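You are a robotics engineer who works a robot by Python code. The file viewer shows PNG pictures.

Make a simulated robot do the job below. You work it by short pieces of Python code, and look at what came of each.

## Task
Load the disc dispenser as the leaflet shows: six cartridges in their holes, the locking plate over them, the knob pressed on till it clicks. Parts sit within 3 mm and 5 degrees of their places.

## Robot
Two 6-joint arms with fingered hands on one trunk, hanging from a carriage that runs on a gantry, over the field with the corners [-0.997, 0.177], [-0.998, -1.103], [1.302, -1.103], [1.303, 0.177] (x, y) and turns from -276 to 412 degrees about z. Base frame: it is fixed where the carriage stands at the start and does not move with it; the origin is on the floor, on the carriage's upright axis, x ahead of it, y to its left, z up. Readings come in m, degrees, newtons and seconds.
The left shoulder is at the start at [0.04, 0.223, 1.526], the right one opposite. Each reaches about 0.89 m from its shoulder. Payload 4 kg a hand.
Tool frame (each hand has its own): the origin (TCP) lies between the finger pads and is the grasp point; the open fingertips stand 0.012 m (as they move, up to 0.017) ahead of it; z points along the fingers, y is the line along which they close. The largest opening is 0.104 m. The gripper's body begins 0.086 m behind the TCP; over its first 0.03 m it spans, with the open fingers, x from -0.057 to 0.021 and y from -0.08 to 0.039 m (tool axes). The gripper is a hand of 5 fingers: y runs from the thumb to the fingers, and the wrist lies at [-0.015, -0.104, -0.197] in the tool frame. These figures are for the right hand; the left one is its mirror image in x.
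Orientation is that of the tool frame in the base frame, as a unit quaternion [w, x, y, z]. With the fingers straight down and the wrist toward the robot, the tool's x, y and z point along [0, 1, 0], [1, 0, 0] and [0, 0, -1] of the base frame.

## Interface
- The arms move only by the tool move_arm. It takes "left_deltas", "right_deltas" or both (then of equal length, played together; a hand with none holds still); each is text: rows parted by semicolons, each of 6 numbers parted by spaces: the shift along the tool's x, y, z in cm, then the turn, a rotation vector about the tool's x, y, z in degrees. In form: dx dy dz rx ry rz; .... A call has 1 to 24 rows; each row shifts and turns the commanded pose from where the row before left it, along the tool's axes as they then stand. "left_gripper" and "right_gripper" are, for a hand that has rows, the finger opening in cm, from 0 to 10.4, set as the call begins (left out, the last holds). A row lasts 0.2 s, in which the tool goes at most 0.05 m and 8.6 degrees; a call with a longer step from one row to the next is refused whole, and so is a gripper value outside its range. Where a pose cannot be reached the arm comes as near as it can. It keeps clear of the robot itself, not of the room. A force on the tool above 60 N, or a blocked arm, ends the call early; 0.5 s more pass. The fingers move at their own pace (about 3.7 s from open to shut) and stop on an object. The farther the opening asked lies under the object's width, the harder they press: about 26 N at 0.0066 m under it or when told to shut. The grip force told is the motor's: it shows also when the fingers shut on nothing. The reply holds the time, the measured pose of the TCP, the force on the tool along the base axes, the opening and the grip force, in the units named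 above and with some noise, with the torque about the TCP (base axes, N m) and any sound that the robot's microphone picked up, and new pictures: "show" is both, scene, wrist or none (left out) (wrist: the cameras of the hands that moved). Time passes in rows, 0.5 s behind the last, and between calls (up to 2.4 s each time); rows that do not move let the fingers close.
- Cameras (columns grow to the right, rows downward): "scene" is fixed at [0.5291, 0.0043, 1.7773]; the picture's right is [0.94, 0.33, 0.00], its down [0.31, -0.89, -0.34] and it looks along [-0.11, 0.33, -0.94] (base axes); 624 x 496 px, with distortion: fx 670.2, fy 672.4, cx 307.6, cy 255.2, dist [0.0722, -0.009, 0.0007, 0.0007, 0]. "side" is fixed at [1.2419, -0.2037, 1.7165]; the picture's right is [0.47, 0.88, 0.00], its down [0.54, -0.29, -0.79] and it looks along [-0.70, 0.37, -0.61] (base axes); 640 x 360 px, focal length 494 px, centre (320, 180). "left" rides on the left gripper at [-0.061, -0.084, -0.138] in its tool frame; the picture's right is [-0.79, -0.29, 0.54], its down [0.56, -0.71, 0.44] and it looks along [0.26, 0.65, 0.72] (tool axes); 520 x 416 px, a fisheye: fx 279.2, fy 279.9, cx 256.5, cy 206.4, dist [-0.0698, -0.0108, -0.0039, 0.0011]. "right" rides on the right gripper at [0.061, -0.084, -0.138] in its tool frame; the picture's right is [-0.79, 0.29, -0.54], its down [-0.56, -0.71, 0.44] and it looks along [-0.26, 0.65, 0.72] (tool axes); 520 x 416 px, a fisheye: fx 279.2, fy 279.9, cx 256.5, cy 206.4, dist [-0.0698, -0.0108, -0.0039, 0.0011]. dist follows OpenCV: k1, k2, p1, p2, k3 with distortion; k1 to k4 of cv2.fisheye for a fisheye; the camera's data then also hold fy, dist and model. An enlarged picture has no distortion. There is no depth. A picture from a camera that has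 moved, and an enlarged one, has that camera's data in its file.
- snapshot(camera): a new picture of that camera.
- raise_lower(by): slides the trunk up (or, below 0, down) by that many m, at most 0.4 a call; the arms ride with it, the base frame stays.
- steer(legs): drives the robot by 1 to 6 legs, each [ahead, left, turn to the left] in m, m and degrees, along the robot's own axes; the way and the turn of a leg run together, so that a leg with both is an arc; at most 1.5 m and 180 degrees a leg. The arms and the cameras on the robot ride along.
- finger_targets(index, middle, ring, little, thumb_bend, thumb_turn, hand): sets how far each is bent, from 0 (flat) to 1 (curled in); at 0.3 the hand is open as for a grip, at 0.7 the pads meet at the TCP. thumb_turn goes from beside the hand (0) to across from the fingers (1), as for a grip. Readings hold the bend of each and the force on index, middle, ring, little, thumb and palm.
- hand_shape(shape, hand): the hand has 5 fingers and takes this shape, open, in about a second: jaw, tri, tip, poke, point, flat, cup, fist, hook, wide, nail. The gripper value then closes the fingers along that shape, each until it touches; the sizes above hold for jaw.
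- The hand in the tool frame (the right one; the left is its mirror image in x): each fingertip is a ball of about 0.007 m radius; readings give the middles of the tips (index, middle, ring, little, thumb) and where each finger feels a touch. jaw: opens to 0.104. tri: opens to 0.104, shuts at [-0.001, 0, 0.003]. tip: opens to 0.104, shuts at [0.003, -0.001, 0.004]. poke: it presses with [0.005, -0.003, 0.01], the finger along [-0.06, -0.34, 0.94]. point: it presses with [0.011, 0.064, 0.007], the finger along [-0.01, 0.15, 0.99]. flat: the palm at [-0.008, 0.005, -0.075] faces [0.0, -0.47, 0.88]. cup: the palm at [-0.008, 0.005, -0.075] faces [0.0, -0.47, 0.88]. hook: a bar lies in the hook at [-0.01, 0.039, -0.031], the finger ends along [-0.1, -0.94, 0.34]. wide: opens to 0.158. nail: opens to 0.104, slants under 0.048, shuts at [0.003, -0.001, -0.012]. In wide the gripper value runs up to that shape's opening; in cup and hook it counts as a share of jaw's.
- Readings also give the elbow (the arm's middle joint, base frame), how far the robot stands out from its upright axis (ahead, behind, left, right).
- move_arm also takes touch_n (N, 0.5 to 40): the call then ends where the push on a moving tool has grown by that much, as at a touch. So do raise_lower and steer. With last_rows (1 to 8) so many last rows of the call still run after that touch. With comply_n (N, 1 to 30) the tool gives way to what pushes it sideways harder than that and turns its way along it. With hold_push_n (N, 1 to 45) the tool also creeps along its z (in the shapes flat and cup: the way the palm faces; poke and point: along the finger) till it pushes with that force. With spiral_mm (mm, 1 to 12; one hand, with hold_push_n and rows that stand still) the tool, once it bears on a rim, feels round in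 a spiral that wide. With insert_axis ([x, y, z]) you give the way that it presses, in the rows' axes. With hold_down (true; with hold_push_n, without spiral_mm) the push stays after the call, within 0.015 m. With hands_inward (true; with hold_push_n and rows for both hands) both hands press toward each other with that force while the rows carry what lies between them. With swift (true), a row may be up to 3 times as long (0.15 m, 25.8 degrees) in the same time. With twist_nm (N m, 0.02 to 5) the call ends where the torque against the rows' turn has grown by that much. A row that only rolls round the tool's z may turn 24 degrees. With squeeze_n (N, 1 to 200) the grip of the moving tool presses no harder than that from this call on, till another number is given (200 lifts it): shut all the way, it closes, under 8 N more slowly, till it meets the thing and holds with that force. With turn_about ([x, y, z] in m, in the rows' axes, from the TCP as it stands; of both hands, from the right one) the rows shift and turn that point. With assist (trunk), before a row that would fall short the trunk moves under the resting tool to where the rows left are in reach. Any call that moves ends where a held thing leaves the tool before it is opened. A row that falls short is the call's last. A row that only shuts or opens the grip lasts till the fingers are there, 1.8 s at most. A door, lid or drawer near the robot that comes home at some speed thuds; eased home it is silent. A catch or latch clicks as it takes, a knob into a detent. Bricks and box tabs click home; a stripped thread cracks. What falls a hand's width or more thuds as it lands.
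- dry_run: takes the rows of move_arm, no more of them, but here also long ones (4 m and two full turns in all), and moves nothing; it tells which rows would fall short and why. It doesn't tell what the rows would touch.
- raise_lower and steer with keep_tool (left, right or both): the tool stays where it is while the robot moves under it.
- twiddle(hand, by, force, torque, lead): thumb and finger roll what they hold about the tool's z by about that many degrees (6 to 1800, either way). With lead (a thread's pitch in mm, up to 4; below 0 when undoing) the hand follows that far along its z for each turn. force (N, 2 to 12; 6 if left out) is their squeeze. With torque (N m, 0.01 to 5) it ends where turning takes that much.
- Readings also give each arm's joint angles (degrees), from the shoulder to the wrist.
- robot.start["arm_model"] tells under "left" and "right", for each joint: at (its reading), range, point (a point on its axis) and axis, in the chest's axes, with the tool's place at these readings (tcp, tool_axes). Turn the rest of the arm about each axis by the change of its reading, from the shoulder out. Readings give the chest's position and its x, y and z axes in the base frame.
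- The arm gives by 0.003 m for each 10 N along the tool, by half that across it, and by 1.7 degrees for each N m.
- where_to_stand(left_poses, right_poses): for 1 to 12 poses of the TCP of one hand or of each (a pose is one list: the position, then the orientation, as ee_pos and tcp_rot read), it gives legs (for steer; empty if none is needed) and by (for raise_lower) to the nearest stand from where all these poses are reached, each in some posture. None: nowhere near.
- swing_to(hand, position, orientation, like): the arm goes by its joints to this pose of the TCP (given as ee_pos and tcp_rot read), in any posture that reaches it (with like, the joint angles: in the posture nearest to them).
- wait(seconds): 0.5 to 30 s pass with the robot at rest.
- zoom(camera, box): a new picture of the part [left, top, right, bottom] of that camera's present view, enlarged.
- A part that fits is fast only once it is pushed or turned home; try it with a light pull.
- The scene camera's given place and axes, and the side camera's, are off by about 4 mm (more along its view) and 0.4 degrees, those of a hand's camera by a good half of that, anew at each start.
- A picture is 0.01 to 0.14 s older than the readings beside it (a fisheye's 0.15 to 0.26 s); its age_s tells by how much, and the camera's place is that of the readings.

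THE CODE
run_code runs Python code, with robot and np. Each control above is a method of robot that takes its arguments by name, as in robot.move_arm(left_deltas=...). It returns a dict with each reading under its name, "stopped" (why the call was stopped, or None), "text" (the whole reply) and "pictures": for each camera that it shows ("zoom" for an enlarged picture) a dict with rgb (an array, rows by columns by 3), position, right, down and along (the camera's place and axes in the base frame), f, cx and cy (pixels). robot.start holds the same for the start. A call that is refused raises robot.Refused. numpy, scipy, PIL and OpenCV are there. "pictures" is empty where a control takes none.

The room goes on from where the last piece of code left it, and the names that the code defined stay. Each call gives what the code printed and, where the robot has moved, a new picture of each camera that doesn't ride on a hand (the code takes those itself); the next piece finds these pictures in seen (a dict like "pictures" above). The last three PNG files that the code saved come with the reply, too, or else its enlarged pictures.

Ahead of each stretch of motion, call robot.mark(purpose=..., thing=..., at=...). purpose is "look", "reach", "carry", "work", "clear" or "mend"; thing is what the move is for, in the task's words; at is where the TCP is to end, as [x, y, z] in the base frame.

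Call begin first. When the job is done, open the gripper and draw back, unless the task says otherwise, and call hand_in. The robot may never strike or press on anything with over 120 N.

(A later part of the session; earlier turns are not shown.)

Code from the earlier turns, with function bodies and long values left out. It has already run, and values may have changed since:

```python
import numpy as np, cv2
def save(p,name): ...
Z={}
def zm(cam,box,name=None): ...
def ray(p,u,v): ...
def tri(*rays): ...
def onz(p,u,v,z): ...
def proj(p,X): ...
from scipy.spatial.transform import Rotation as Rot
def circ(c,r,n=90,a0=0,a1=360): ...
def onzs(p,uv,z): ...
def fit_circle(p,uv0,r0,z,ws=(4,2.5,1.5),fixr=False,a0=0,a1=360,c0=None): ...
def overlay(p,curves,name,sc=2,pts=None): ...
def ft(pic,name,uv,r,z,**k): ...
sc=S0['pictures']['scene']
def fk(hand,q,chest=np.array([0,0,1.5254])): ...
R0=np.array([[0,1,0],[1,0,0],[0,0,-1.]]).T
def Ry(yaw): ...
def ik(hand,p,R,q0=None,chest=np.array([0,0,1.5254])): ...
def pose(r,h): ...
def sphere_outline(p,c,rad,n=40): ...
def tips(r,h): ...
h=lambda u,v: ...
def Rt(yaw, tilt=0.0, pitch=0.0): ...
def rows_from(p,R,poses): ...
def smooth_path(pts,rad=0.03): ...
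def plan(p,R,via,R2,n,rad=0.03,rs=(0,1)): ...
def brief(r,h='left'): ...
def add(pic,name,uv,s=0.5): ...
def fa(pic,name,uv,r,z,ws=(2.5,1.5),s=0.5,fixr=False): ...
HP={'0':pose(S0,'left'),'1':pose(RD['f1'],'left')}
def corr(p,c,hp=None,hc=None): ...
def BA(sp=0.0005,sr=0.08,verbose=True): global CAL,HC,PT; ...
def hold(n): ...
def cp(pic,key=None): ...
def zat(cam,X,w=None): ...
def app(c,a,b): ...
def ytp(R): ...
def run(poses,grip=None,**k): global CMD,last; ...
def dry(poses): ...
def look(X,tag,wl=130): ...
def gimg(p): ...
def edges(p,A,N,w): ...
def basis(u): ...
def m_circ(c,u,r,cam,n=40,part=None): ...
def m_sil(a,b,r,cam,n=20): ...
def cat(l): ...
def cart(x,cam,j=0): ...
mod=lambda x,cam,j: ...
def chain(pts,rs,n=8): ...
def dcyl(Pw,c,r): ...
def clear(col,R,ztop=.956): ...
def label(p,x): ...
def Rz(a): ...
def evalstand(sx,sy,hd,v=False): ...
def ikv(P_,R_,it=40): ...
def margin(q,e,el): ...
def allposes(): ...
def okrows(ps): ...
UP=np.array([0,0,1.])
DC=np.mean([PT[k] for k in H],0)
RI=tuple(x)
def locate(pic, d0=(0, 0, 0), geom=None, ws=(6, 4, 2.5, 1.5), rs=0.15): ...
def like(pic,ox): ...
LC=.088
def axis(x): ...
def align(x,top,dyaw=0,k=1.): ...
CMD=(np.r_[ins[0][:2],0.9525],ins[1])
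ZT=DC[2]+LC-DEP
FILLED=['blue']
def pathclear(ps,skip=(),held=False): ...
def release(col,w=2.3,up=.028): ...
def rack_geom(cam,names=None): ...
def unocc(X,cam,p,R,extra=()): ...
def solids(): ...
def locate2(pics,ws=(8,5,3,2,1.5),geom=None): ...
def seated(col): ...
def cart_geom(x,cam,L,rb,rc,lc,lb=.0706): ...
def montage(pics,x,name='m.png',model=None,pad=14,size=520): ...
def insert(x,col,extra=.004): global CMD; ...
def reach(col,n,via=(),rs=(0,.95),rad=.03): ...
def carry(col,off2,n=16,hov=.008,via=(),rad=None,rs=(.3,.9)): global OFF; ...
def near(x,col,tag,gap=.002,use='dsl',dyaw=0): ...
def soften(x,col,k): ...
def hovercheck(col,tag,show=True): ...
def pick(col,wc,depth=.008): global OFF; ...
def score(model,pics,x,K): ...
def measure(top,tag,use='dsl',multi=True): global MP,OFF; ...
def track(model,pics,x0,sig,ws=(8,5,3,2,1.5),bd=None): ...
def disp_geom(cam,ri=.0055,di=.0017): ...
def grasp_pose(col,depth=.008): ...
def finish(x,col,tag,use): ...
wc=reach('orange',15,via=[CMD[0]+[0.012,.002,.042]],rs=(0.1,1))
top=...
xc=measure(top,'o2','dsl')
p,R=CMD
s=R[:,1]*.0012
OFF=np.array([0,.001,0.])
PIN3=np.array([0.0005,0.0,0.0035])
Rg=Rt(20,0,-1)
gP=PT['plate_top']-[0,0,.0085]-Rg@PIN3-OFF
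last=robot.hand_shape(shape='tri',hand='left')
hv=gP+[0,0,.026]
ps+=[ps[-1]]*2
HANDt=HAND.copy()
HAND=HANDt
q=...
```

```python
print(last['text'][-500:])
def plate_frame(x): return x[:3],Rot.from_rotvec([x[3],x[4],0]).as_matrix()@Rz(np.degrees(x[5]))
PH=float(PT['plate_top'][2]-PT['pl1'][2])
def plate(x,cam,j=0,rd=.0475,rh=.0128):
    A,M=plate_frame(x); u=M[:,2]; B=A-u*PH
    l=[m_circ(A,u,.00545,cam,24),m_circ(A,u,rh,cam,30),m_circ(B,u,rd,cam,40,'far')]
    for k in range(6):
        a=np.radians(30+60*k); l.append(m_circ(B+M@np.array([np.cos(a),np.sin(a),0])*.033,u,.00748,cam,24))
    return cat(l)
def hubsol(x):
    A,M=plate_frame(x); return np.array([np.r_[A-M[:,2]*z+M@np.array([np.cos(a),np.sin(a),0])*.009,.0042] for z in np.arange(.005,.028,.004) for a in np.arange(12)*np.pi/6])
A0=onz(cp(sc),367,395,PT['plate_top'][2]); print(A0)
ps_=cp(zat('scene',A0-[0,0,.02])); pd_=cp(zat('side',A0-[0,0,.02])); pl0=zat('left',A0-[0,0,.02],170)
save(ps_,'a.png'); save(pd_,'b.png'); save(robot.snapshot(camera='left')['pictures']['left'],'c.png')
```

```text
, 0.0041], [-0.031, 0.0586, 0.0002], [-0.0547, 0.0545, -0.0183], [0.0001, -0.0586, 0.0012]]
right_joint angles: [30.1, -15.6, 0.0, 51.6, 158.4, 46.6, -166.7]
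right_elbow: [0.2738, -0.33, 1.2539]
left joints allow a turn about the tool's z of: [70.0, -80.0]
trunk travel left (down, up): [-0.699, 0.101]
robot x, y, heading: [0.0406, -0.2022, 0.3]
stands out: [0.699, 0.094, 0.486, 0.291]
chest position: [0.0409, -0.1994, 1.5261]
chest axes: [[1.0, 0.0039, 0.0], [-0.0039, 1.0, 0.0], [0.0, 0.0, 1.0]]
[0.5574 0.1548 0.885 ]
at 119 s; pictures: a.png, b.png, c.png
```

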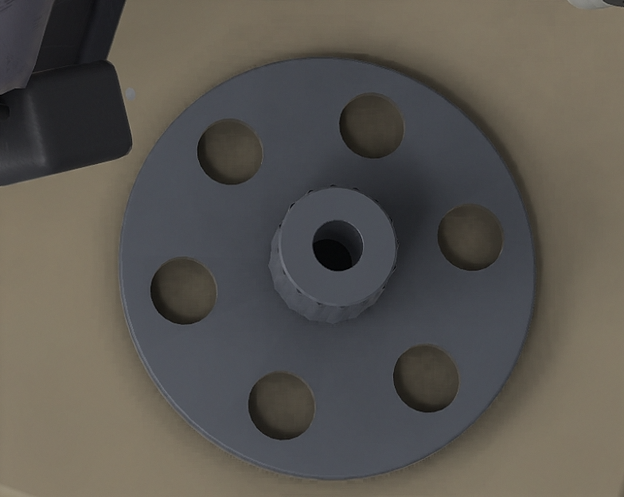

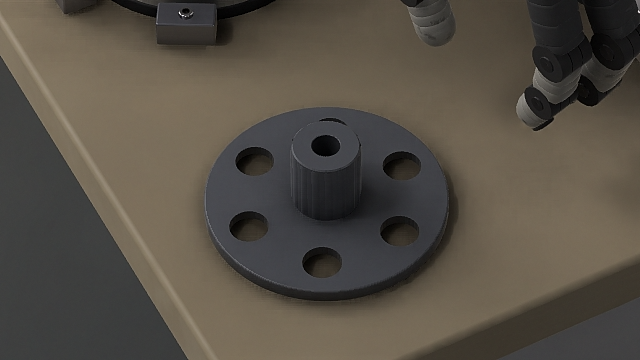

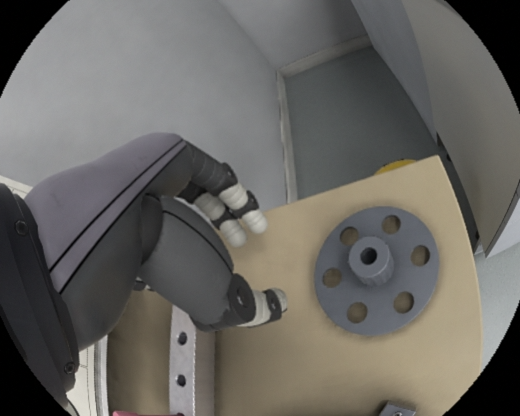

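```python
A0=onz(ps_,338,245,PT['plate_top'][2]); hh=onz(ps_,426,378,PT['pl1'][2]); yaw0=np.arctan2(*(hh-A0)[1::-1])+np.radians(30)
x0=np.r_[A0,0,0,yaw0]; p,R=pose(last,'left')
def pvis(x,pc,pw,Rw):
    X=plate(x,pc['position'])[0]; k=unocc(X,pc['position'],pw,Rw,hubsol(x)); k[:54]=unocc(X[:54],pc['position'],pw,Rw); return k
pics=[ps_,pd_]; K=[pvis(x0,pc,p,R) for pc in pics]
x,i=track(lambda x,cam,j:tuple(a[K[j]] for a in plate(x[:6],cam,j,x[6],x[7])),pics,np.r_[x0,.0475,.0128],[.003]*3+[.05]*3+[.001]*2,ws=(5,3,2,1.5)); print(x[:3],np.degrees(x[3:6]),x[6:]*1e3,i)
xP=x[:6].copy(); plate.__defaults__=(0,x[6],x[7])
def pgeom(cam):
    X,T=plate(xP,cam); k=unocc(X,cam,np.array([9,9,9.]),R0,hubsol(xP)); k[:54]=True; return X[k],T[k]
qs,pw,Rw=locate2([pl0],ws=(12,8,5,3,2,1.5),geom=pgeom)
montage(pics+qs,xP,model=plate)
# the other things
pk=cp(zat('scene',np.array([.292,.247,.877]))); o=fit_circle(pk,None,.017,.874,ws=(10,5,3,2),c0=onz(cp(Z['s_knob']),282,399,.874)); o0=fit_circle(cp(Z['s_knob']),(282,399),.017,.874,ws=(10,5,3,2)); print('knob',o['c'],o0['c'],o['r'])
pdd=cp(zat('side',DC+[0,0,.03])); overlay(pdd,[disp_geom(pdd['position'],*RI)[0]],'a.png',2)
```

```text
[0.5593 0.1543 0.885 ] [ 0.109  -0.0231 -0.5355] [46.2711 12.9632] (0.16, [223, 221], 238)
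locate [-0.03 -2.86  1.03] [-0.03  0.05  0.07] (0.22, [234], 238) world-cmd [-1.04  0.36 -2.01] rot-cmd [-0.33  0.26  0.27]
knob [0.2911 0.2468 0.874 ] [0.2911 0.2468 0.874 ] 0.018854725166720963
at 119 s; pictures: m.png, a.png
```

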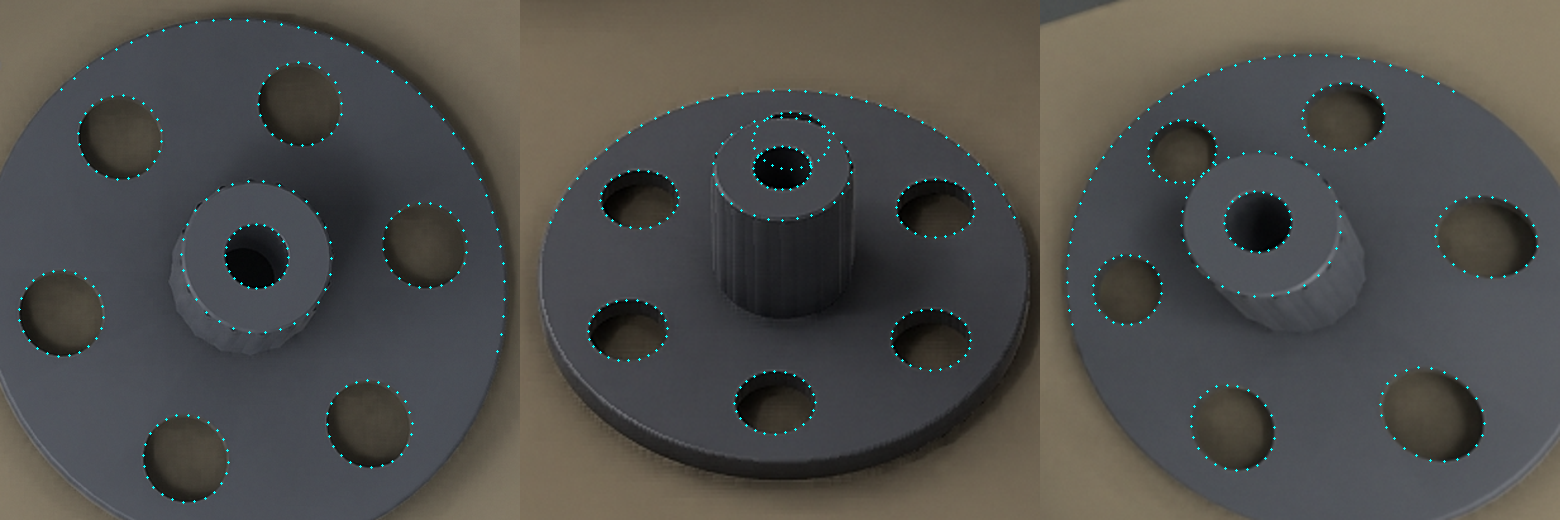

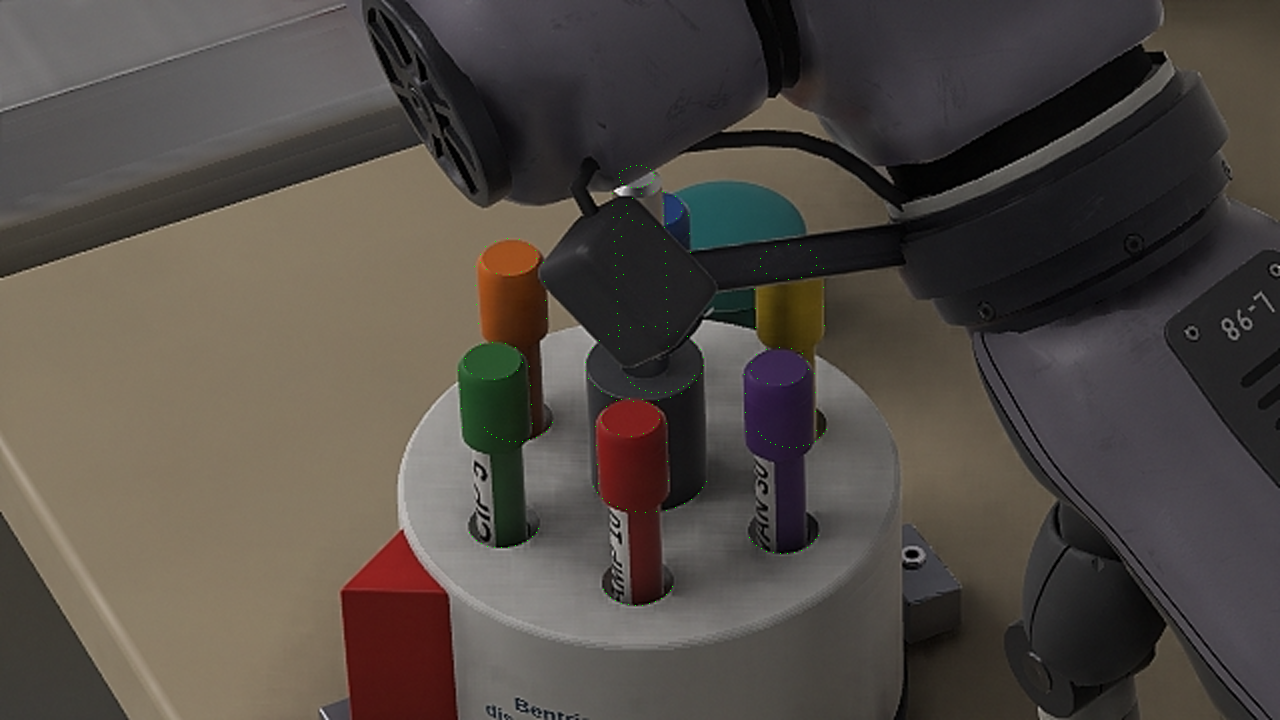

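```python
OFF=np.array([-.0003,0.0,-.0018]); PIN3=np.array([0.0004,0.0008,0.0035])
gP=xP[:3]-[0,0,.0095]-Rg@PIN3-OFF; hv=gP+[0,0,.024]
robot.mark(purpose='reach',thing='locking plate',at=gP.tolist())
ps=plan(*CMD,[hv+[0,.012,.009],hv],Rg,7,rad=.02); ps+=[ps[-1]]*2; okrows(ps+[(gP,Rg)]); run(ps)
def platecheck(tag):
    global xP
    ps_=cp(zat('scene',xP[:3]-[0,0,.02])); pd_=cp(zat('side',xP[:3]-[0,0,.02])); pl0=zat('left',xP[:3]-[0,0,.02],190)
    pics=[ps_,pd_]; K=[pvis(xP,pc,CMD[0]+OFF,CMD[1]) for pc in pics]
    x,i=track(lambda x,cam,j:tuple(a[K[j]] for a in plate(x,cam)),pics,xP,[.003,.003,.0001,.0005,.0005,.05],ws=(5,3,2,1.5)); print('plate',x[:3],np.degrees(x[3:6]),i,[k.sum() for k in K])
    assert np.linalg.norm(x[:3]-xP[:3])<.001 and sum(i[1])>.7*sum(k.sum() for k in K)
    qs,pw,Rw=locate2([pl0],ws=(12,8,5,3,2,1.5),geom=pgeom); montage(pics+qs,xP,model=plate); print('hub top in tool',Rw.T@(xP[:3]-pw)*1e3)
    return pw-CMD[0]
w1=platecheck('P0')
OFF=.5*OFF+.5*w1; gP=xP[:3]-[0,0,.0095]-Rg@PIN3-OFF
ps=plan(*CMD,[gP+[0,0,.012],gP],Rg,4,rad=.008); ps+=[ps[-1]]*2; okrows(ps); run(ps,touch_n=5)
w2=platecheck('P1')
```

```text
t 121.0 stop None p [0.5575 0.1557 0.9035] yaw/tilt/pitch [20.11 -0.14 -0.8 ] F [-0.8, 0.6, 0.0] T [0.0, -0.01, 0.01] w 0.0416 g 0.0 ff [0.0, 0.1, 0.0, 0.1, 0.0, 0.1]
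   tips [-0.0079, 0.0268, 0.0038] [0.0096, 0.0268, 0.0035] [-0.0002, -0.0276, 0.0032] q [8.4, 5.5, 0.0, 66.4, -11.0, -39.7, 27.1] chest [0.0409, -0.1994, 1.5261]
   extra {'left_mean force': [-0.65, -0.14, 0.04], 'right_mean force': [0.36, 0.25, 0.22], "left joints allow a turn about the tool's z of": [90.0, -90.0]}
   cmd [0.5589 0.1536 0.9048] [20.  0. -1.] meas-cmd mm [-1.4  2.1 -1.3] fk-cmd [-0.  -0.7 -1.2]
plate [0.5593 0.1543 0.885 ] [ 0.1042 -0.0237 -0.4972] (0.14, [62, 165], 68) [np.int64(68), np.int64(174)]
locate [1.98 0.42 0.28] [-0.02  0.02  0.02] (0.11, [132], 142) world-cmd [ 0.49  2.48 -1.02] rot-cmd [-0.22  0.16  0.13]
hub top in tool [-1.6051 -0.9896 18.7625]
t 122.6 stop None p [0.5586 0.1553 0.8798] yaw/tilt/pitch [20.11 -0.14 -0.8 ] F [0.3, 1.3, 0.4] T [-0.01, 0.03, -0.01] w 0.0416 g 0.1 ff [0.1, 0.1, 0.0, 0.0, 0.0, 0.0]
   tips [-0.0079, 0.0268, 0.0038] [0.0096, 0.0268, 0.0035] [-0.0002, -0.0276, 0.0032] q [10.2, 5.2, 0.0, 59.0, -12.9, -34.2, 29.1] chest [0.0409, -0.1993, 1.5261]
   extra {'left_mean force': [0.06, 0.21, 0.19], 'right_mean force': [-0.07, -0.52, 0.1], "left joints allow a turn about the tool's z of": [80.0, -80.0]}
   cmd [0.5585 0.1524 0.8804] [20.  0. -1.] meas-cmd mm [ 0.1  2.9 -0.6] fk-cmd [ 0.5  0.7 -0.8]
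plate [0.5593 0.1543 0.885 ] [ 0.1076 -0.0284 -0.4986] (0.16, [58, 159], 62) [np.int64(62), np.int64(167)]
locate [ 1.49 -0.43  0.4 ] [-0.    0.01  0.01] (0.11, [124], 135) world-cmd [ 1.52  2.49 -0.18] rot-cmd [-0.2   0.15  0.12]
hub top in tool [-0.2951 -0.8426 -4.798 ]
at 123 s; pictures: scene, side, m.png
```

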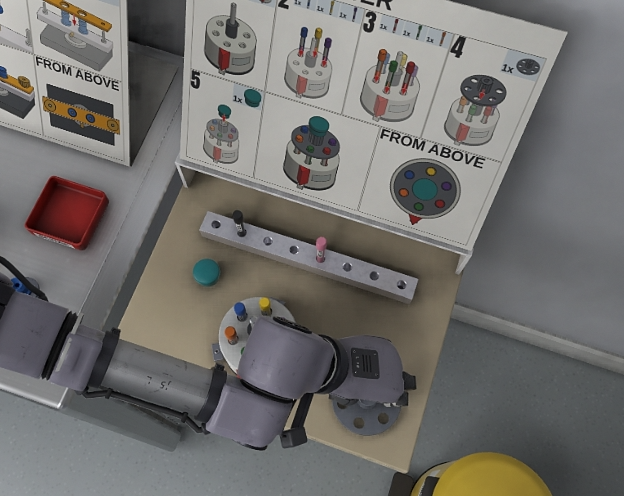

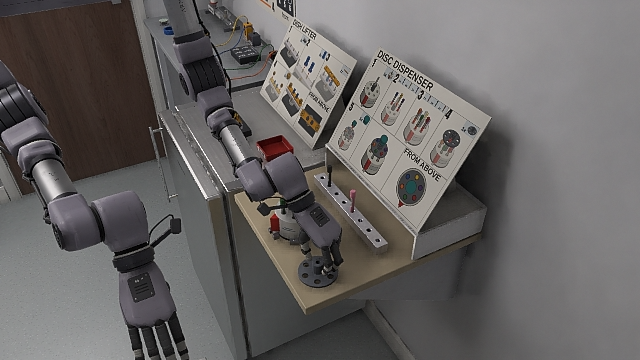

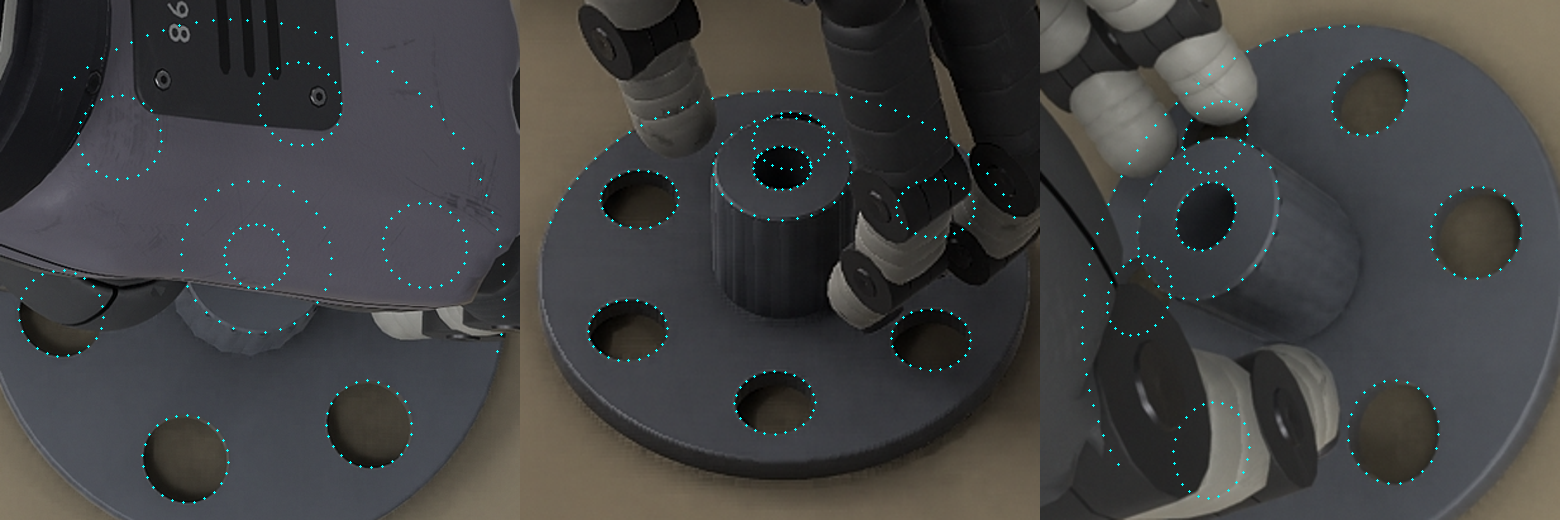

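```python
OFF=w2.copy()
run([CMD]*6,grip=0,squeeze_n=14); print(last['left_fingertips'])
ff=last['left_finger forces']; assert .015<last['left_width']<.03 and min(ff[0],ff[1],ff[4])>1.5
PTH=PH+.005
p,R=CMD; topP=PT['post']+[0,0,PTH+.008]; D=Rz(.6); off2=np.array([0,.0015,-.0005]); t=topP+D@(p+OFF-xP[:3])-off2; OFF=off2
ps=plan(p,R,[[p[0],p[1],t[2]+.016],t+[0,0,.014],t],D@R,18,rad=[.085,.025],rs=(.2,.9)); ps+=[ps[-1]]*2; okrows(ps+[(t-[0,0,.06],D@R)])
robot.mark(purpose='carry',thing='locking plate',at=[float(t[0]),float(t[1]),0.971])
run(ps)
def measureP(x0,tag):
    global OFF
    pl=zat('left',x0[:3]-[0,0,.03],190); pb=zat('left',DC+[0,0,.01],150); pd=cp(zat('side',x0[:3]-[0,0,.04])); ps=cp(zat('scene',x0[:3]-[0,0,.04])); pr=zat('left',np.array([.45,.3,.9]),200)
    Z['l_'+tag],Z['lb_'+tag],Z['d_'+tag],Z['s_'+tag]=pl,pb,pd,ps
    def geom(cam):
        X,T=cat([disp_geom(cam,*RI),m_circ(DC-[0,0,.0008],UP,RB,cam,40,'far'),m_sil(DC-[0,0,.005],DC-[0,0,.05],.052,cam,12)]+[m_circ(np.r_[PT['h_'+k][:2],ZT-.0188],UP,.0068,cam,10,'near') for k in FILLED])
        f=(x0[2]-PH-.002-cam[2])/(X[:,2]-cam[2]); Y=cam+(X-cam)*f[:,None]; k=(np.linalg.norm(Y[:,:2]-x0[:2],axis=1)>.052)|(f>1); return X[k],T[k]
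    qs,pw,Rw=locate2([pl,pb],ws=(8,5,3,2,1.5),geom=geom)
    x0=x0.copy(); x0[:3]+=pw-CMD[0]-OFF; OFF=pw-CMD[0]
    pics=[ps,pd,qs[0]]; K=[pvis(x0,pc,pw,Rw) for pc in pics]
    x,i=track(lambda x,cam,j:tuple(a[K[j]] for a in plate(x[:6]+(np.r_[x[6:],0,0,0] if j==2 else 0),cam)),pics,np.r_[x0,0,0,0],[.003]*3+[.05]*3+[.0003]*3,ws=(14,10,8,5,3,2,1.5))
    A,M=plate_frame(x); print('plate top',A,'rot',np.degrees(x[3:6]).round(2),'cam slack',x[6:]*1e3,i,[int(k.sum()) for k in K],'in tool',Rw.T@(A-pw)*1e3,'\n bottom - post top',((A-M[:,2]*PTH-PT['post'])*1e3).round(2))
    montage(pics,x[:6],model=plate); overlay(qs[1],[geom(qs[1]['position'])[0]],'a.png',1.5)
    return x[:6]
RB=track(lambda x,cam,j:m_circ(DC-[0,0,.0008],UP,x[0],cam,40,'far'),[cp(Z['d_b1'])],[.0515],[.001],ws=(4,2,1.5))[0][0]; print(RB)
xh=measureP(np.r_[topP,0,0,0],'P2')
```

```text
t 125.4 stop None p [0.5565 0.155  0.8794] yaw/tilt/pitch [20.11 -0.14 -0.8 ] F [0.1, 0.1, 1.6] T [0.02, 0.0, 0.0] w 0.0157 g 9.3 ff [5.9, 3.5, 0.0, 0.0, 9.6, 0.0]
   tips [-0.0065, 0.0143, 0.0036] [0.011, 0.01, 0.0037] [0.0005, -0.0201, 0.0028] q [10.1, 5.2, 0.0, 59.0, -13.0, -34.1, 29.1] chest [0.0409, -0.1993, 1.5261]
   extra {'left_mean force': [0.08, 0.02, 0.34], 'left_touch': [[-0.0063, 0.0096, 0.0044], [0.0065, 0.0059, 0.0037], None, None, [-0.0002, -0.014, 0.0027]], 'right_mean force': [-0.08, -0.03, -0.11], "left joints allow a turn about the tool's z of": [80.0, -80.0]}
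   cmd [0.5585 0.1524 0.8804] [20.  0. -1.] meas-cmd mm [-2.   2.6 -1. ] fk-cmd [-0.3  0.9 -1.3]
[[-0.0065, 0.0143, 0.0036], [0.011, 0.01, 0.0037], [0.0266, -0.0052, -0.0652], [0.043, -0.0084, -0.0703], [0.0005, -0.0201, 0.0028]]
t 129.5 stop None p [0.3968 0.1803 1.0258] yaw/tilt/pitch [20.62 -0.11 -1.05] F [-0.9, 0.1, -0.8] T [0.04, 0.03, 0.0] w 0.0152 g 9.9 ff [6.2, 3.4, 0.1, 0.0, 9.6, 0.0]
   tips [-0.0065, 0.0143, 0.0036] [0.011, 0.01, 0.0037] [0.0005, -0.0201, 0.0028] q [-23.8, 18.7, 0.0, 117.7, -3.0, -59.8, 34.0] chest [0.0409, -0.1993, 1.5261]
   extra {'left_mean force': [0.52, -0.12, -0.82], 'left_touch': [[-0.0072, 0.0089, 0.0046], [0.0064, 0.0056, 0.004], None, None, [-0.0004, -0.0137, 0.003]], 'right_mean force': [-0.26, -0.19, 0.2], "left joints allow a turn about the tool's z of": [140.0, -100.0]}
   cmd [0.3994 0.1765 1.0276] [20.6  0.  -1. ] meas-cmd mm [-2.6  3.8 -1.8] fk-cmd [-0.4  1.5 -0.7]
0.05149575218055334
locate [ 0.85 -0.84  0.34] [-0.01 -0.01  0.03] (0.12, [75, 74], 77) world-cmd [-1.76  2.97 -1.48] rot-cmd [-0.09 -0.09  0.04]
plate top [0.3969 0.1765 1.0321] rot [ 0.27  0.02 -4.4 ] cam slack [ 0.0938 -0.2714 -0.1756] (0.2, [92, 163, 125], 93) [93, 175, 138] in tool [-2.5447 -1.6642 -5.9523] 
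 bottom - post top [-1.79 -0.78  8.16]
at 130 s; pictures: scene, side, m.png, a.png
```

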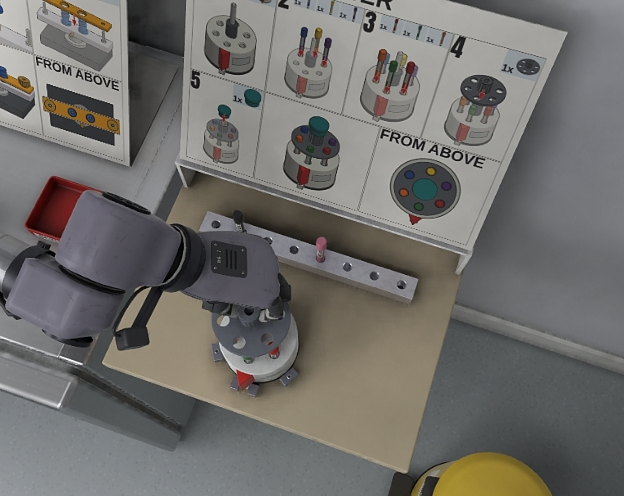

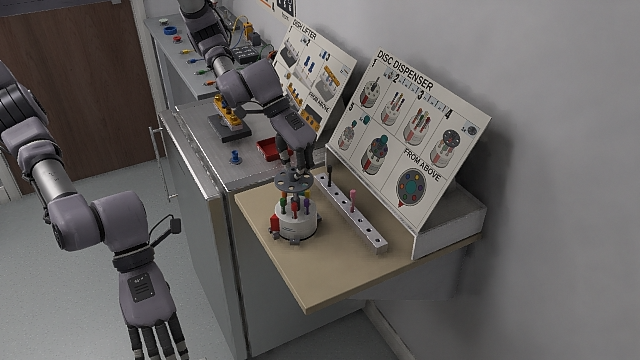

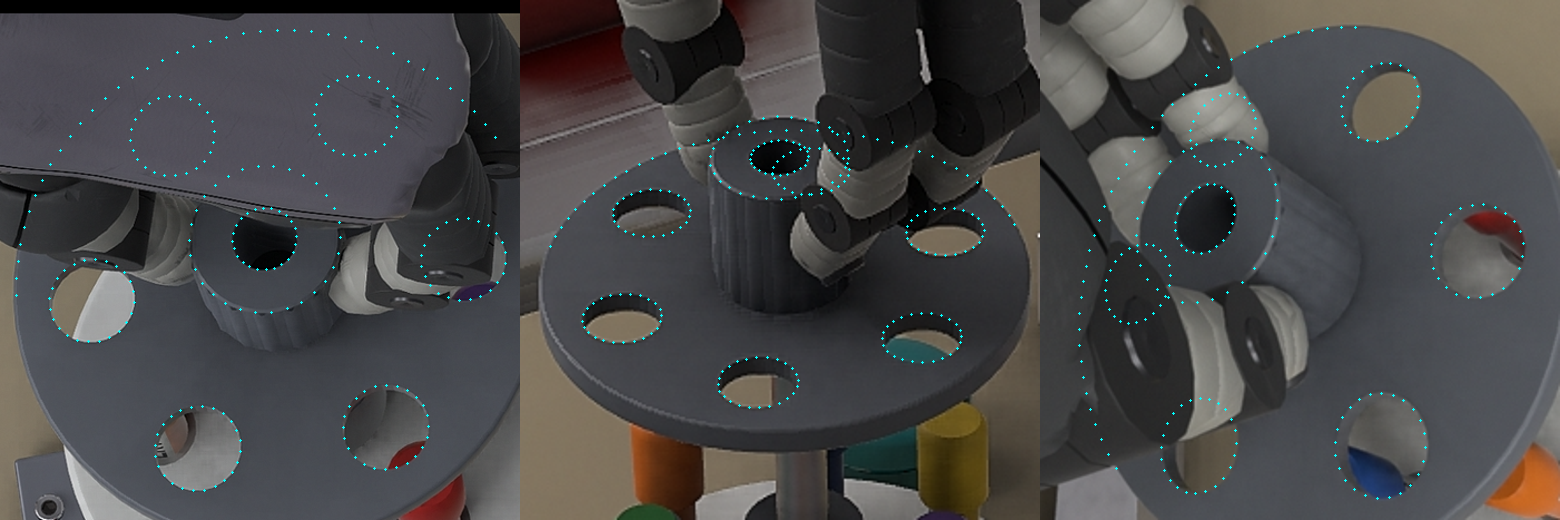

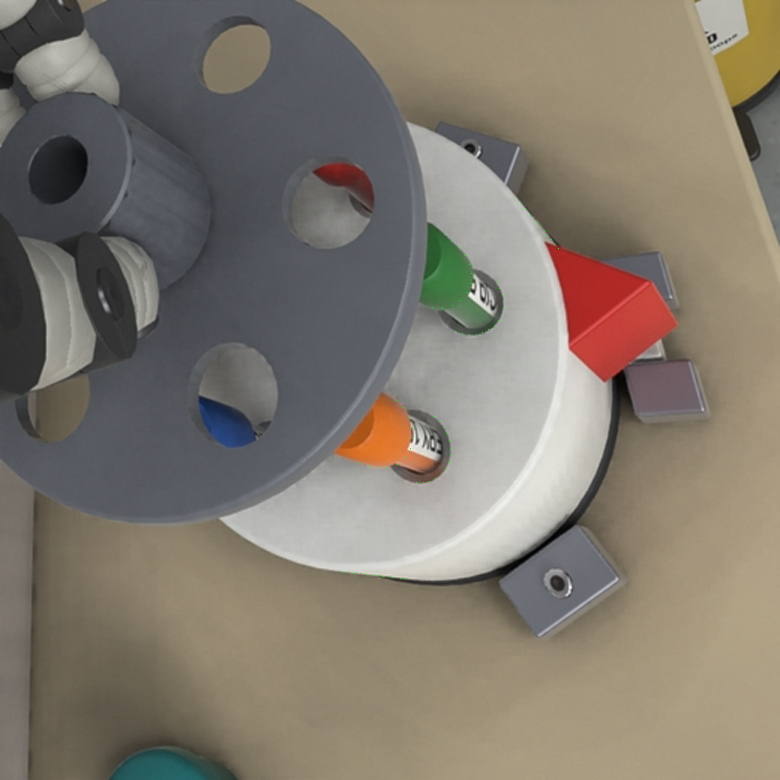

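```python
def alignP(x,k=.6):
    A,M=plate_frame(x); D=Rz(.09)@M.T; B=A-M[:,2]*PTH
    Bn=B.copy(); Bn[:2]+=k*(DC[:2]-B[:2])
    return Bn-OFF+D@(CMD[0]+OFF-B),D@CMD[1],B[2]
t,Rn,zb=alignP(xh,.65)
ps=plan(*CMD,[t-[0,0,.006]],Rn,3); Dn=zb-(ZT+.003)
ps+=[(t-[0,0,z],Rn) for z in [.0085,.011]+list(np.linspace(.011,Dn-.001,7)[1:])+[Dn]]; ps+=[ps[-1]]*2; okrows(ps)
run(ps,touch_n=4)
xh2=measureP(np.r_[DC[:2],xh[2]-(t[2]-CMD[0][2]),0,0,0],'P3')
```

```text
t 132.8 stop None p [0.3988 0.1784 0.9867] yaw/tilt/pitch [25.16 -0.05 -0.98] F [-0.9, 2.8, 0.0] T [0.01, -0.01, -0.02] w 0.0145 g 14.3 ff [8.5, 4.6, 0.0, 0.0, 12.4, 0.1]
   tips [-0.0065, 0.0143, 0.0036] [0.011, 0.01, 0.0037] [-0.0003, -0.0193, 0.0027] q [-21.9, 13.9, 0.0, 109.5, -8.8, -54.7, 36.9] chest [0.0408, -0.1991, 1.5261]
   extra {'left_mean force': [-1.07, 2.57, 0.05], 'left_touch': [[-0.0071, 0.0109, 0.0039], [0.0068, 0.0053, 0.0031], None, None, [0.0001, -0.0142, 0.003]], 'right_mean force': [0.03, 0.25, 0.11], "left joints allow a turn about the tool's z of": [150.0, -110.0]}
   cmd [0.4003 0.1772 0.988 ] [25.09 -0.26 -0.93] meas-cmd mm [-1.5  1.2 -1.3] fk-cmd [ 1.1  0.8 -0.4]
locate [-0.42 -0.44  0.06] [-0.01  0.    0.01] (0.11, [58, 57], 67) world-cmd [-1.95  0.76 -1.3 ] rot-cmd [0.21 0.04 0.09]
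plate top [0.399  0.1766 0.9926] rot [0.25 0.36 0.27] cam slack [-0.0531  0.2276 -0.1046] (0.21, [94, 173, 132], 98) [98, 178, 138] in tool [-1.525   0.067  -5.8441] 
 bottom - post top [  0.11  -0.7  -31.3 ]
at 133 s; pictures: scene, side, m.png, a.png
```

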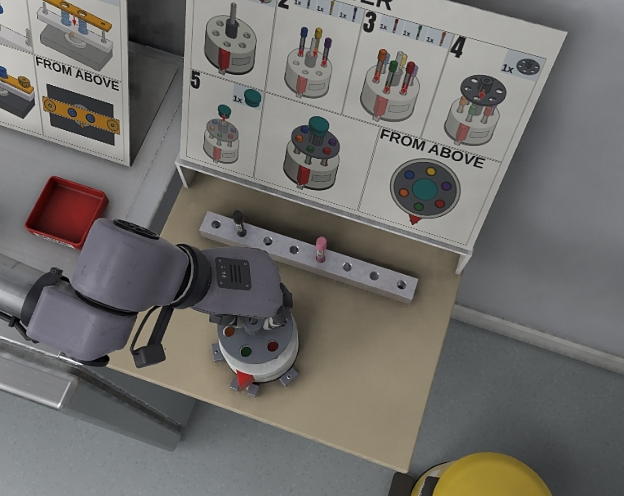

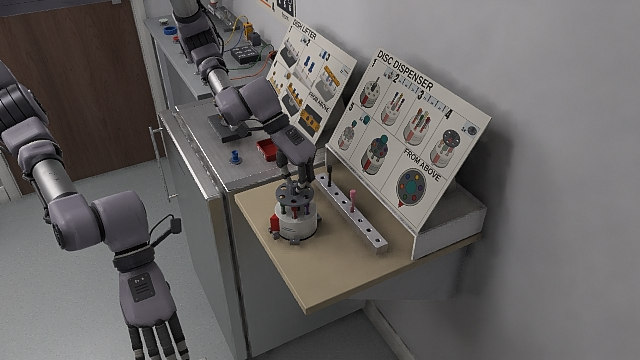

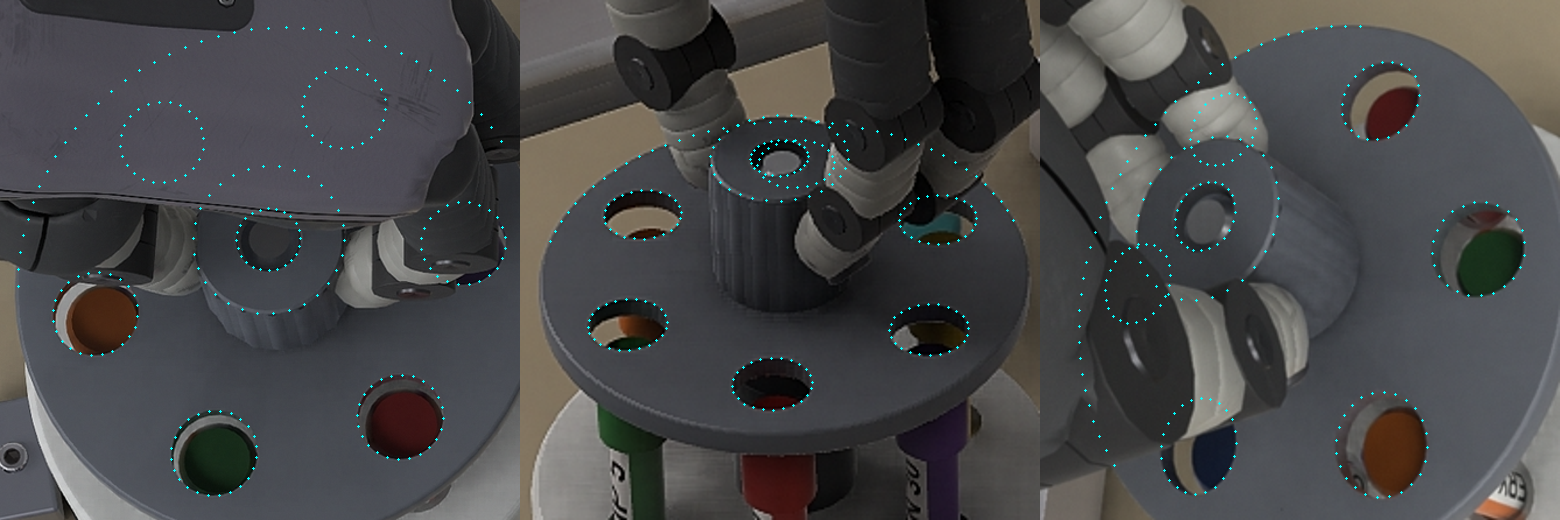

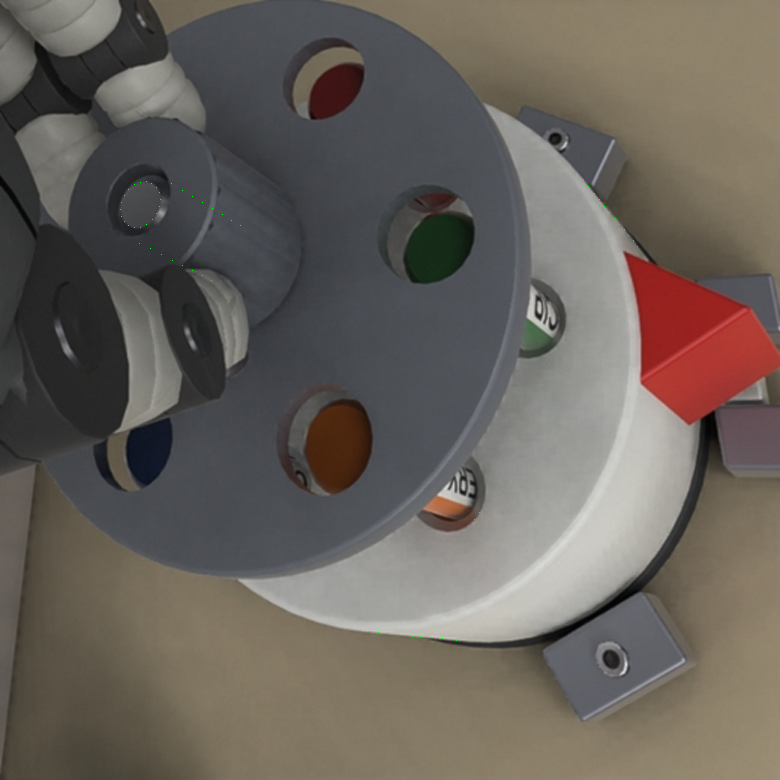

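```python
p,R=CMD; t=p+[-.0003,.0008,0]; Dn=xh2[2]-PTH-PT['collar'][2]; print(Dn)
ps=[(t-[0,0,z],R) for z in [.0015,.0035,.006,.009,.012,.0145]+list(np.arange(.016,.0231,.001))]; okrows(ps)
run(ps,touch_n=5); CMD=(np.r_[t[:2],CMD[0][2]+(.001 if last['stopped'] else 0)],R)
xh3=measureP(np.r_[DC[:2],xh2[2]-(p[2]-CMD[0][2]),0,0,0],'P4'); print('hub top - collar',xh3[2]-PT['collar'][2],PTH)
```

```text
0.017060685395077213
t 135.5 stop stopped in row 11 (left hand): the force on the tool changed by as much as was asked; the commanded pose now lies on the row's line, as far along as the tool got p [0.3993 0.1796 0.9711] yaw/tilt/pitch [25.16 -0.21 -0.95] F [-0.6, 1.0, 1.0] T [0.02, -0.02, 0.0] w 0.0153 g 14.3 ff [8.8, 4.3, 0.1, 0.0, 13.0, 0.1]
   tips [-0.0065, 0.0143, 0.0036] [0.009, 0.0099, 0.0023] [-0.0003, -0.0193, 0.0027] q [-21.5, 13.3, 0.0, 106.2, -9.4, -51.9, 37.1] chest [0.0409, -0.1993, 1.5261]
   extra {'left_touch': [[-0.0057, 0.0088, 0.0041], [0.0069, 0.0063, 0.0027], None, None, [0.0004, -0.0142, 0.0032]], "left joints allow a turn about the tool's z of": [150.0, -120.0], 'stopped in row 11 (left hand)': "the force on the tool changed by as much as was asked; the commanded pose now lies on the row's line, as far along as the tool got"}
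   cmd [0.4   0.178 0.965] [25.09 -0.26 -0.93] meas-cmd mm [-0.7  1.6  6.1] fk-cmd [0.8 0.9 6. ]
   CMD reset to measured
locate [-0.19  0.35  1.16] [-0.01  0.04 -0.03] (0.34, [102, 96], 121) world-cmd [-0.93  1.9   0.1 ] rot-cmd [0.04 0.05 0.04]
plate top [0.399  0.1769 0.9769] rot [ 0.15 -0.01 -0.28] cam slack [-0.0401  0.0849 -0.0934] (0.28, [78, 141, 100], 90) [90, 181, 139] in tool [-2.6934 -1.2426 -4.7167] 
 bottom - post top [  0.37  -0.41 -46.99]
hub top - collar 0.03417385192291089 0.03279807873659734
at 135 s; pictures: scene, side, m.png, a.png
```

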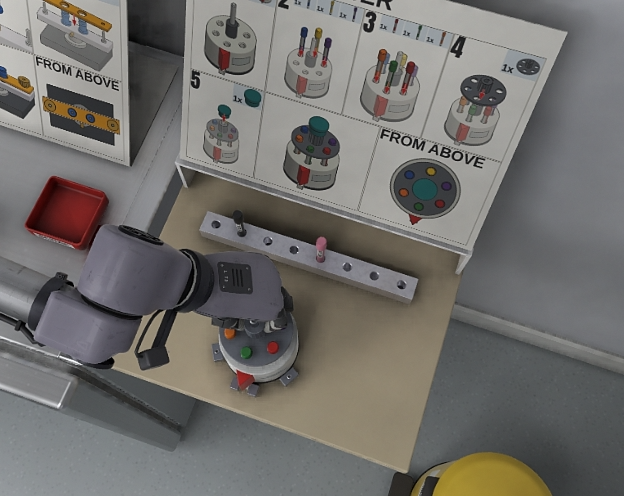

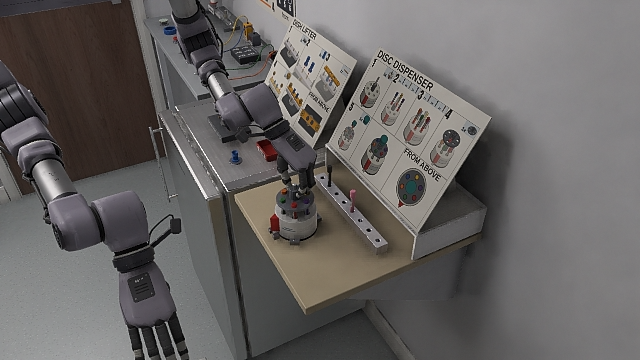

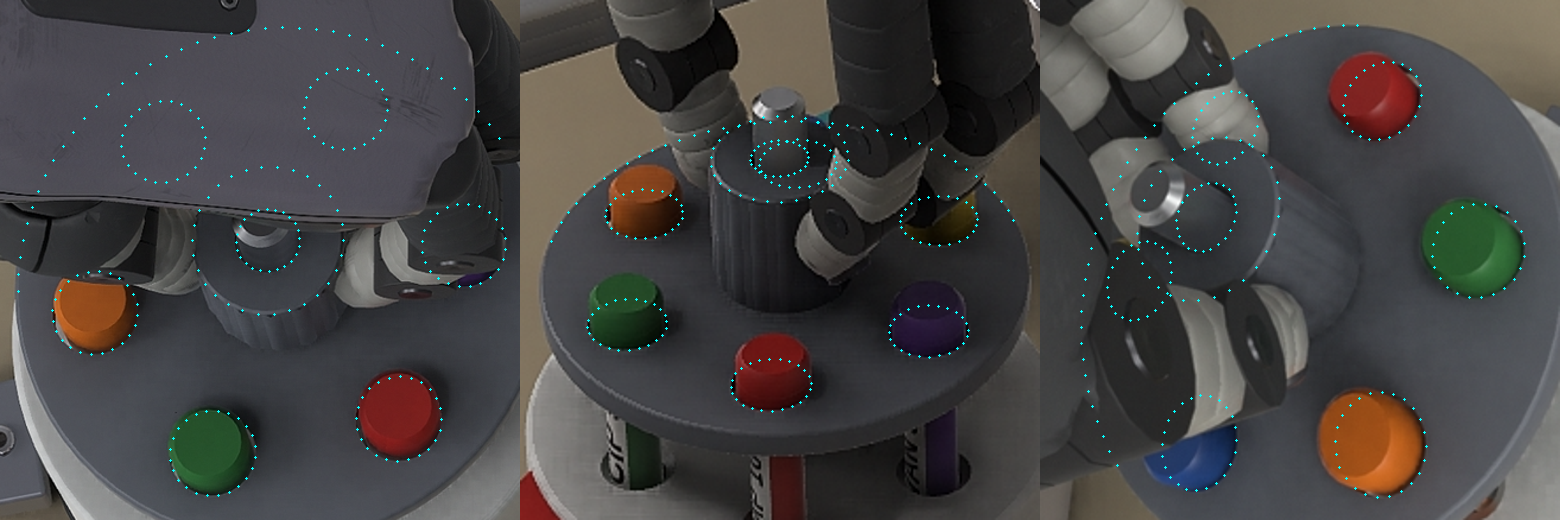

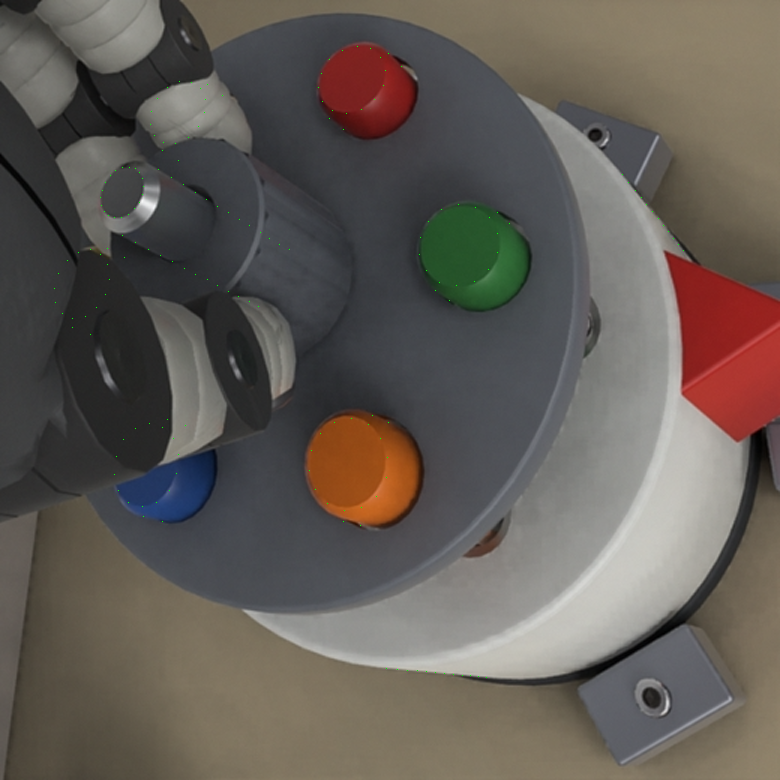

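```python
KN=dict(r=.019,f=.003,hc=.012,rs=.016,ht=.024)
def knob_geom(x,cam,r,f,hc,rs,ht):
    A=x[:3]; u=np.array([x[3],x[4],-1.]); u/=np.linalg.norm(u); up=-u
    # outline of the rounded top edge (a torus), sides, lower edges
    Cc,T=m_circ(A+u*f,up,r-f,cam,40,'far'); v=cam-Cc; v/=np.linalg.norm(v,axis=1)[:,None]; n=np.cross(T,v); n/=np.linalg.norm(n,axis=1)[:,None]; n*=np.sign(((Cc-A-u*f)*n).sum(1))[:,None]
    return cat([(Cc+f*n,T),m_sil(A+u*f,A+u*(hc-.001),r,cam,8),m_circ(A+u*hc,up,r,cam,36,'near'),m_sil(A+u*(hc+.005),A+u*(ht-.001),rs,cam,5),m_circ(A+u*ht,up,rs,cam,30,'near')])
def knob(x,cam,j=0): return knob_geom(x,cam,**KN)
pk=[cp(Z['s_knob']),cp(Z['d_body6']),cp(Z['l0_knob']),cp(Z['l1_knob'])]
pk[2]=corr(Z['l0_knob'],CAL['l'],HP['0'],HC['0']); pk[3]=corr(Z['l1_knob'],CAL['l'],HP['1'],HC['1'])
x,i=track(lambda x,cam,j:knob_geom(np.r_[x[:3],0,0],cam,*x[3:]),pk,[.2915,.2465,.877,.019,.003,.012,.016,.025],[.002]*8,ws=(6,4,3,2,1.5)); print(x*1e3,i)
KN=dict(zip(KN,x[3:])); xK=np.r_[x[:3],0,0]
montage(pk,xK,model=knob,size=400)
```

```text
[290.9796 246.7404 875.9563  18.7754   2.5418   9.1351  16.8238  20.5079] (0.33, [115, 103, 121, 113], 132)
at 135 s; pictures: m.png
```

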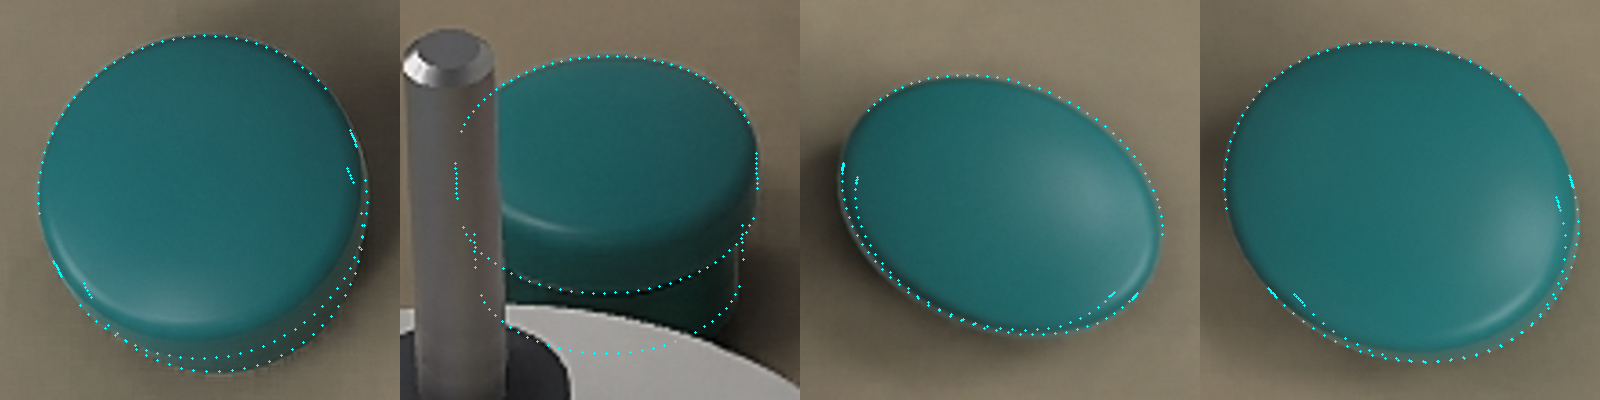

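```python
p,R=CMD
robot.mark(purpose='clear',thing='locking plate',at=(p+[0,0,.04]).tolist())
ps=[(p,R)]*3+plan(p,R,[p+[0,0,.04]],R,5); okrows(ps); run(ps,grip=3.8)
OFF=np.array([-.0008,.0015,-.0005]); Rg=Rt(25,0,-1); PINK=np.array([0.0,-.0012,0.0033]); ZG=.8708
gK=np.r_[xK[:2],ZG]-Rg@PINK-OFF; hv=gK+[0,0,.024]
HAND=np.array(chain([(-9,33,3.5),(-9.5,38,-12),(-10,39,-36),(-11,20,-78)],[7,8,9,10])+chain([(9.6,33,3.5),(10,40,-12),(10,41,-36),(10,22,-78)],[7,8,9,10])
 +chain([(0,-34,3),(-1,-38,-19),(-2,-40,-52),(-4,-40,-95)],[7.8,9,11,17])+chain([(26,-7.2,-55),(27,0,-39),(28,26,-38),(29,19,-80)],[7,8,9,10])+chain([(42,-9.7,-62),(43,-3,-49),(45,17,-48),(48,14,-84)],[6.5,7.5,8,9]))
ps=plan(*CMD,[CMD[0]+[-.02,.012,.012],[hv[0],hv[1],1.0],hv],Rg,16,rad=[.02,.06]); ps+=[ps[-1]]*2
pl_cl=min((dcyl(HAND[:,:3]@R_.T+p_,np.r_[DC[:2],.949],.047)-HAND[:,3]).min() for p_,R_ in ps); print('plate clearance',pl_cl)
assert pathclear(ps+[(gK,Rg)])>.005 and pl_cl>.005; okrows(ps+[(gK,Rg)])
robot.mark(purpose='reach',thing='knob',at=gK.tolist())
run(ps,grip=5.2); print(last['left_fingertips'])
Z['l_k0']=zat('left',xK[:3]-[0,0,.01],120); Z['lb_k0']=zat('left',np.array([.36,.24,.89]),240); Z['s_k0']=zat('scene',xK[:3]); Z['d_k0']=zat('side',xK[:3])
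save(Z['l_k0'],'a.png'); save(Z['lb_k0'],'b.png'); save(zat('scene',DC+[0,0,.04]),'c.png')
```

```text
t 138.4 stop None p [0.3981 0.1798 1.0104] yaw/tilt/pitch [25.16 -0.21 -0.95] F [-0.3, -0.3, 0.1] T [0.03, 0.0, 0.02] w 0.0384 g 0.0 ff [0.1, 0.1, 0.0, 0.1, 0.0, 0.1]
   tips [-0.009, 0.0259, 0.003] [0.0096, 0.0259, 0.0035] [-0.0007, -0.0274, 0.0032] q [-22.9, 15.6, 0.0, 114.3, -7.5, -58.7, 37.3] chest [0.0409, -0.1993, 1.5261]
   extra {"left joints allow a turn about the tool's z of": [150.0, -100.0]}
   cmd [0.4    0.178  1.0121] [25.09 -0.26 -0.93] meas-cmd mm [-1.9  1.8 -1.7] fk-cmd [-1.5  0.7 -1.2]
plate clearance 0.04477120532049889
clearance 21.1 mm to black
t 142.1 stop None p [0.2914 0.2476 0.8978] yaw/tilt/pitch [25.16 -0.05 -0.98] F [0.1, 0.0, -0.5] T [0.0, 0.0, 0.04] w 0.0502 g 0.1 ff [0.0, 0.0, 0.0, 0.0, 0.0, 0.1]
   tips [-0.0081, 0.0332, 0.0038] [0.0092, 0.0331, 0.0039] [-0.0006, -0.0338, 0.003] q [-35.5, 23.4, 0.0, 93.2, -13.9, -27.1, 54.8] chest [0.0409, -0.1993, 1.5261]
   extra {'left_mean force': [0.26, 0.41, -0.34], 'right_mean force': [-0.14, 0.64, 0.6], "left joints allow a turn about the tool's z of": [190.0, -150.0]}
   cmd [0.2928 0.2457 0.8986] [25.  0. -1.] meas-cmd mm [-1.4  1.9 -0.8] fk-cmd [ 0.7  0.6 -0.9]
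[[-0.0081, 0.0332, 0.0038], [0.0092, 0.0331, 0.0039], [0.0258, -0.0067, -0.055], [0.042, -0.009, -0.0623], [-0.0006, -0.0338, 0.003]]
at 142 s; pictures: scene, side, a.png, b.png, c.png
```

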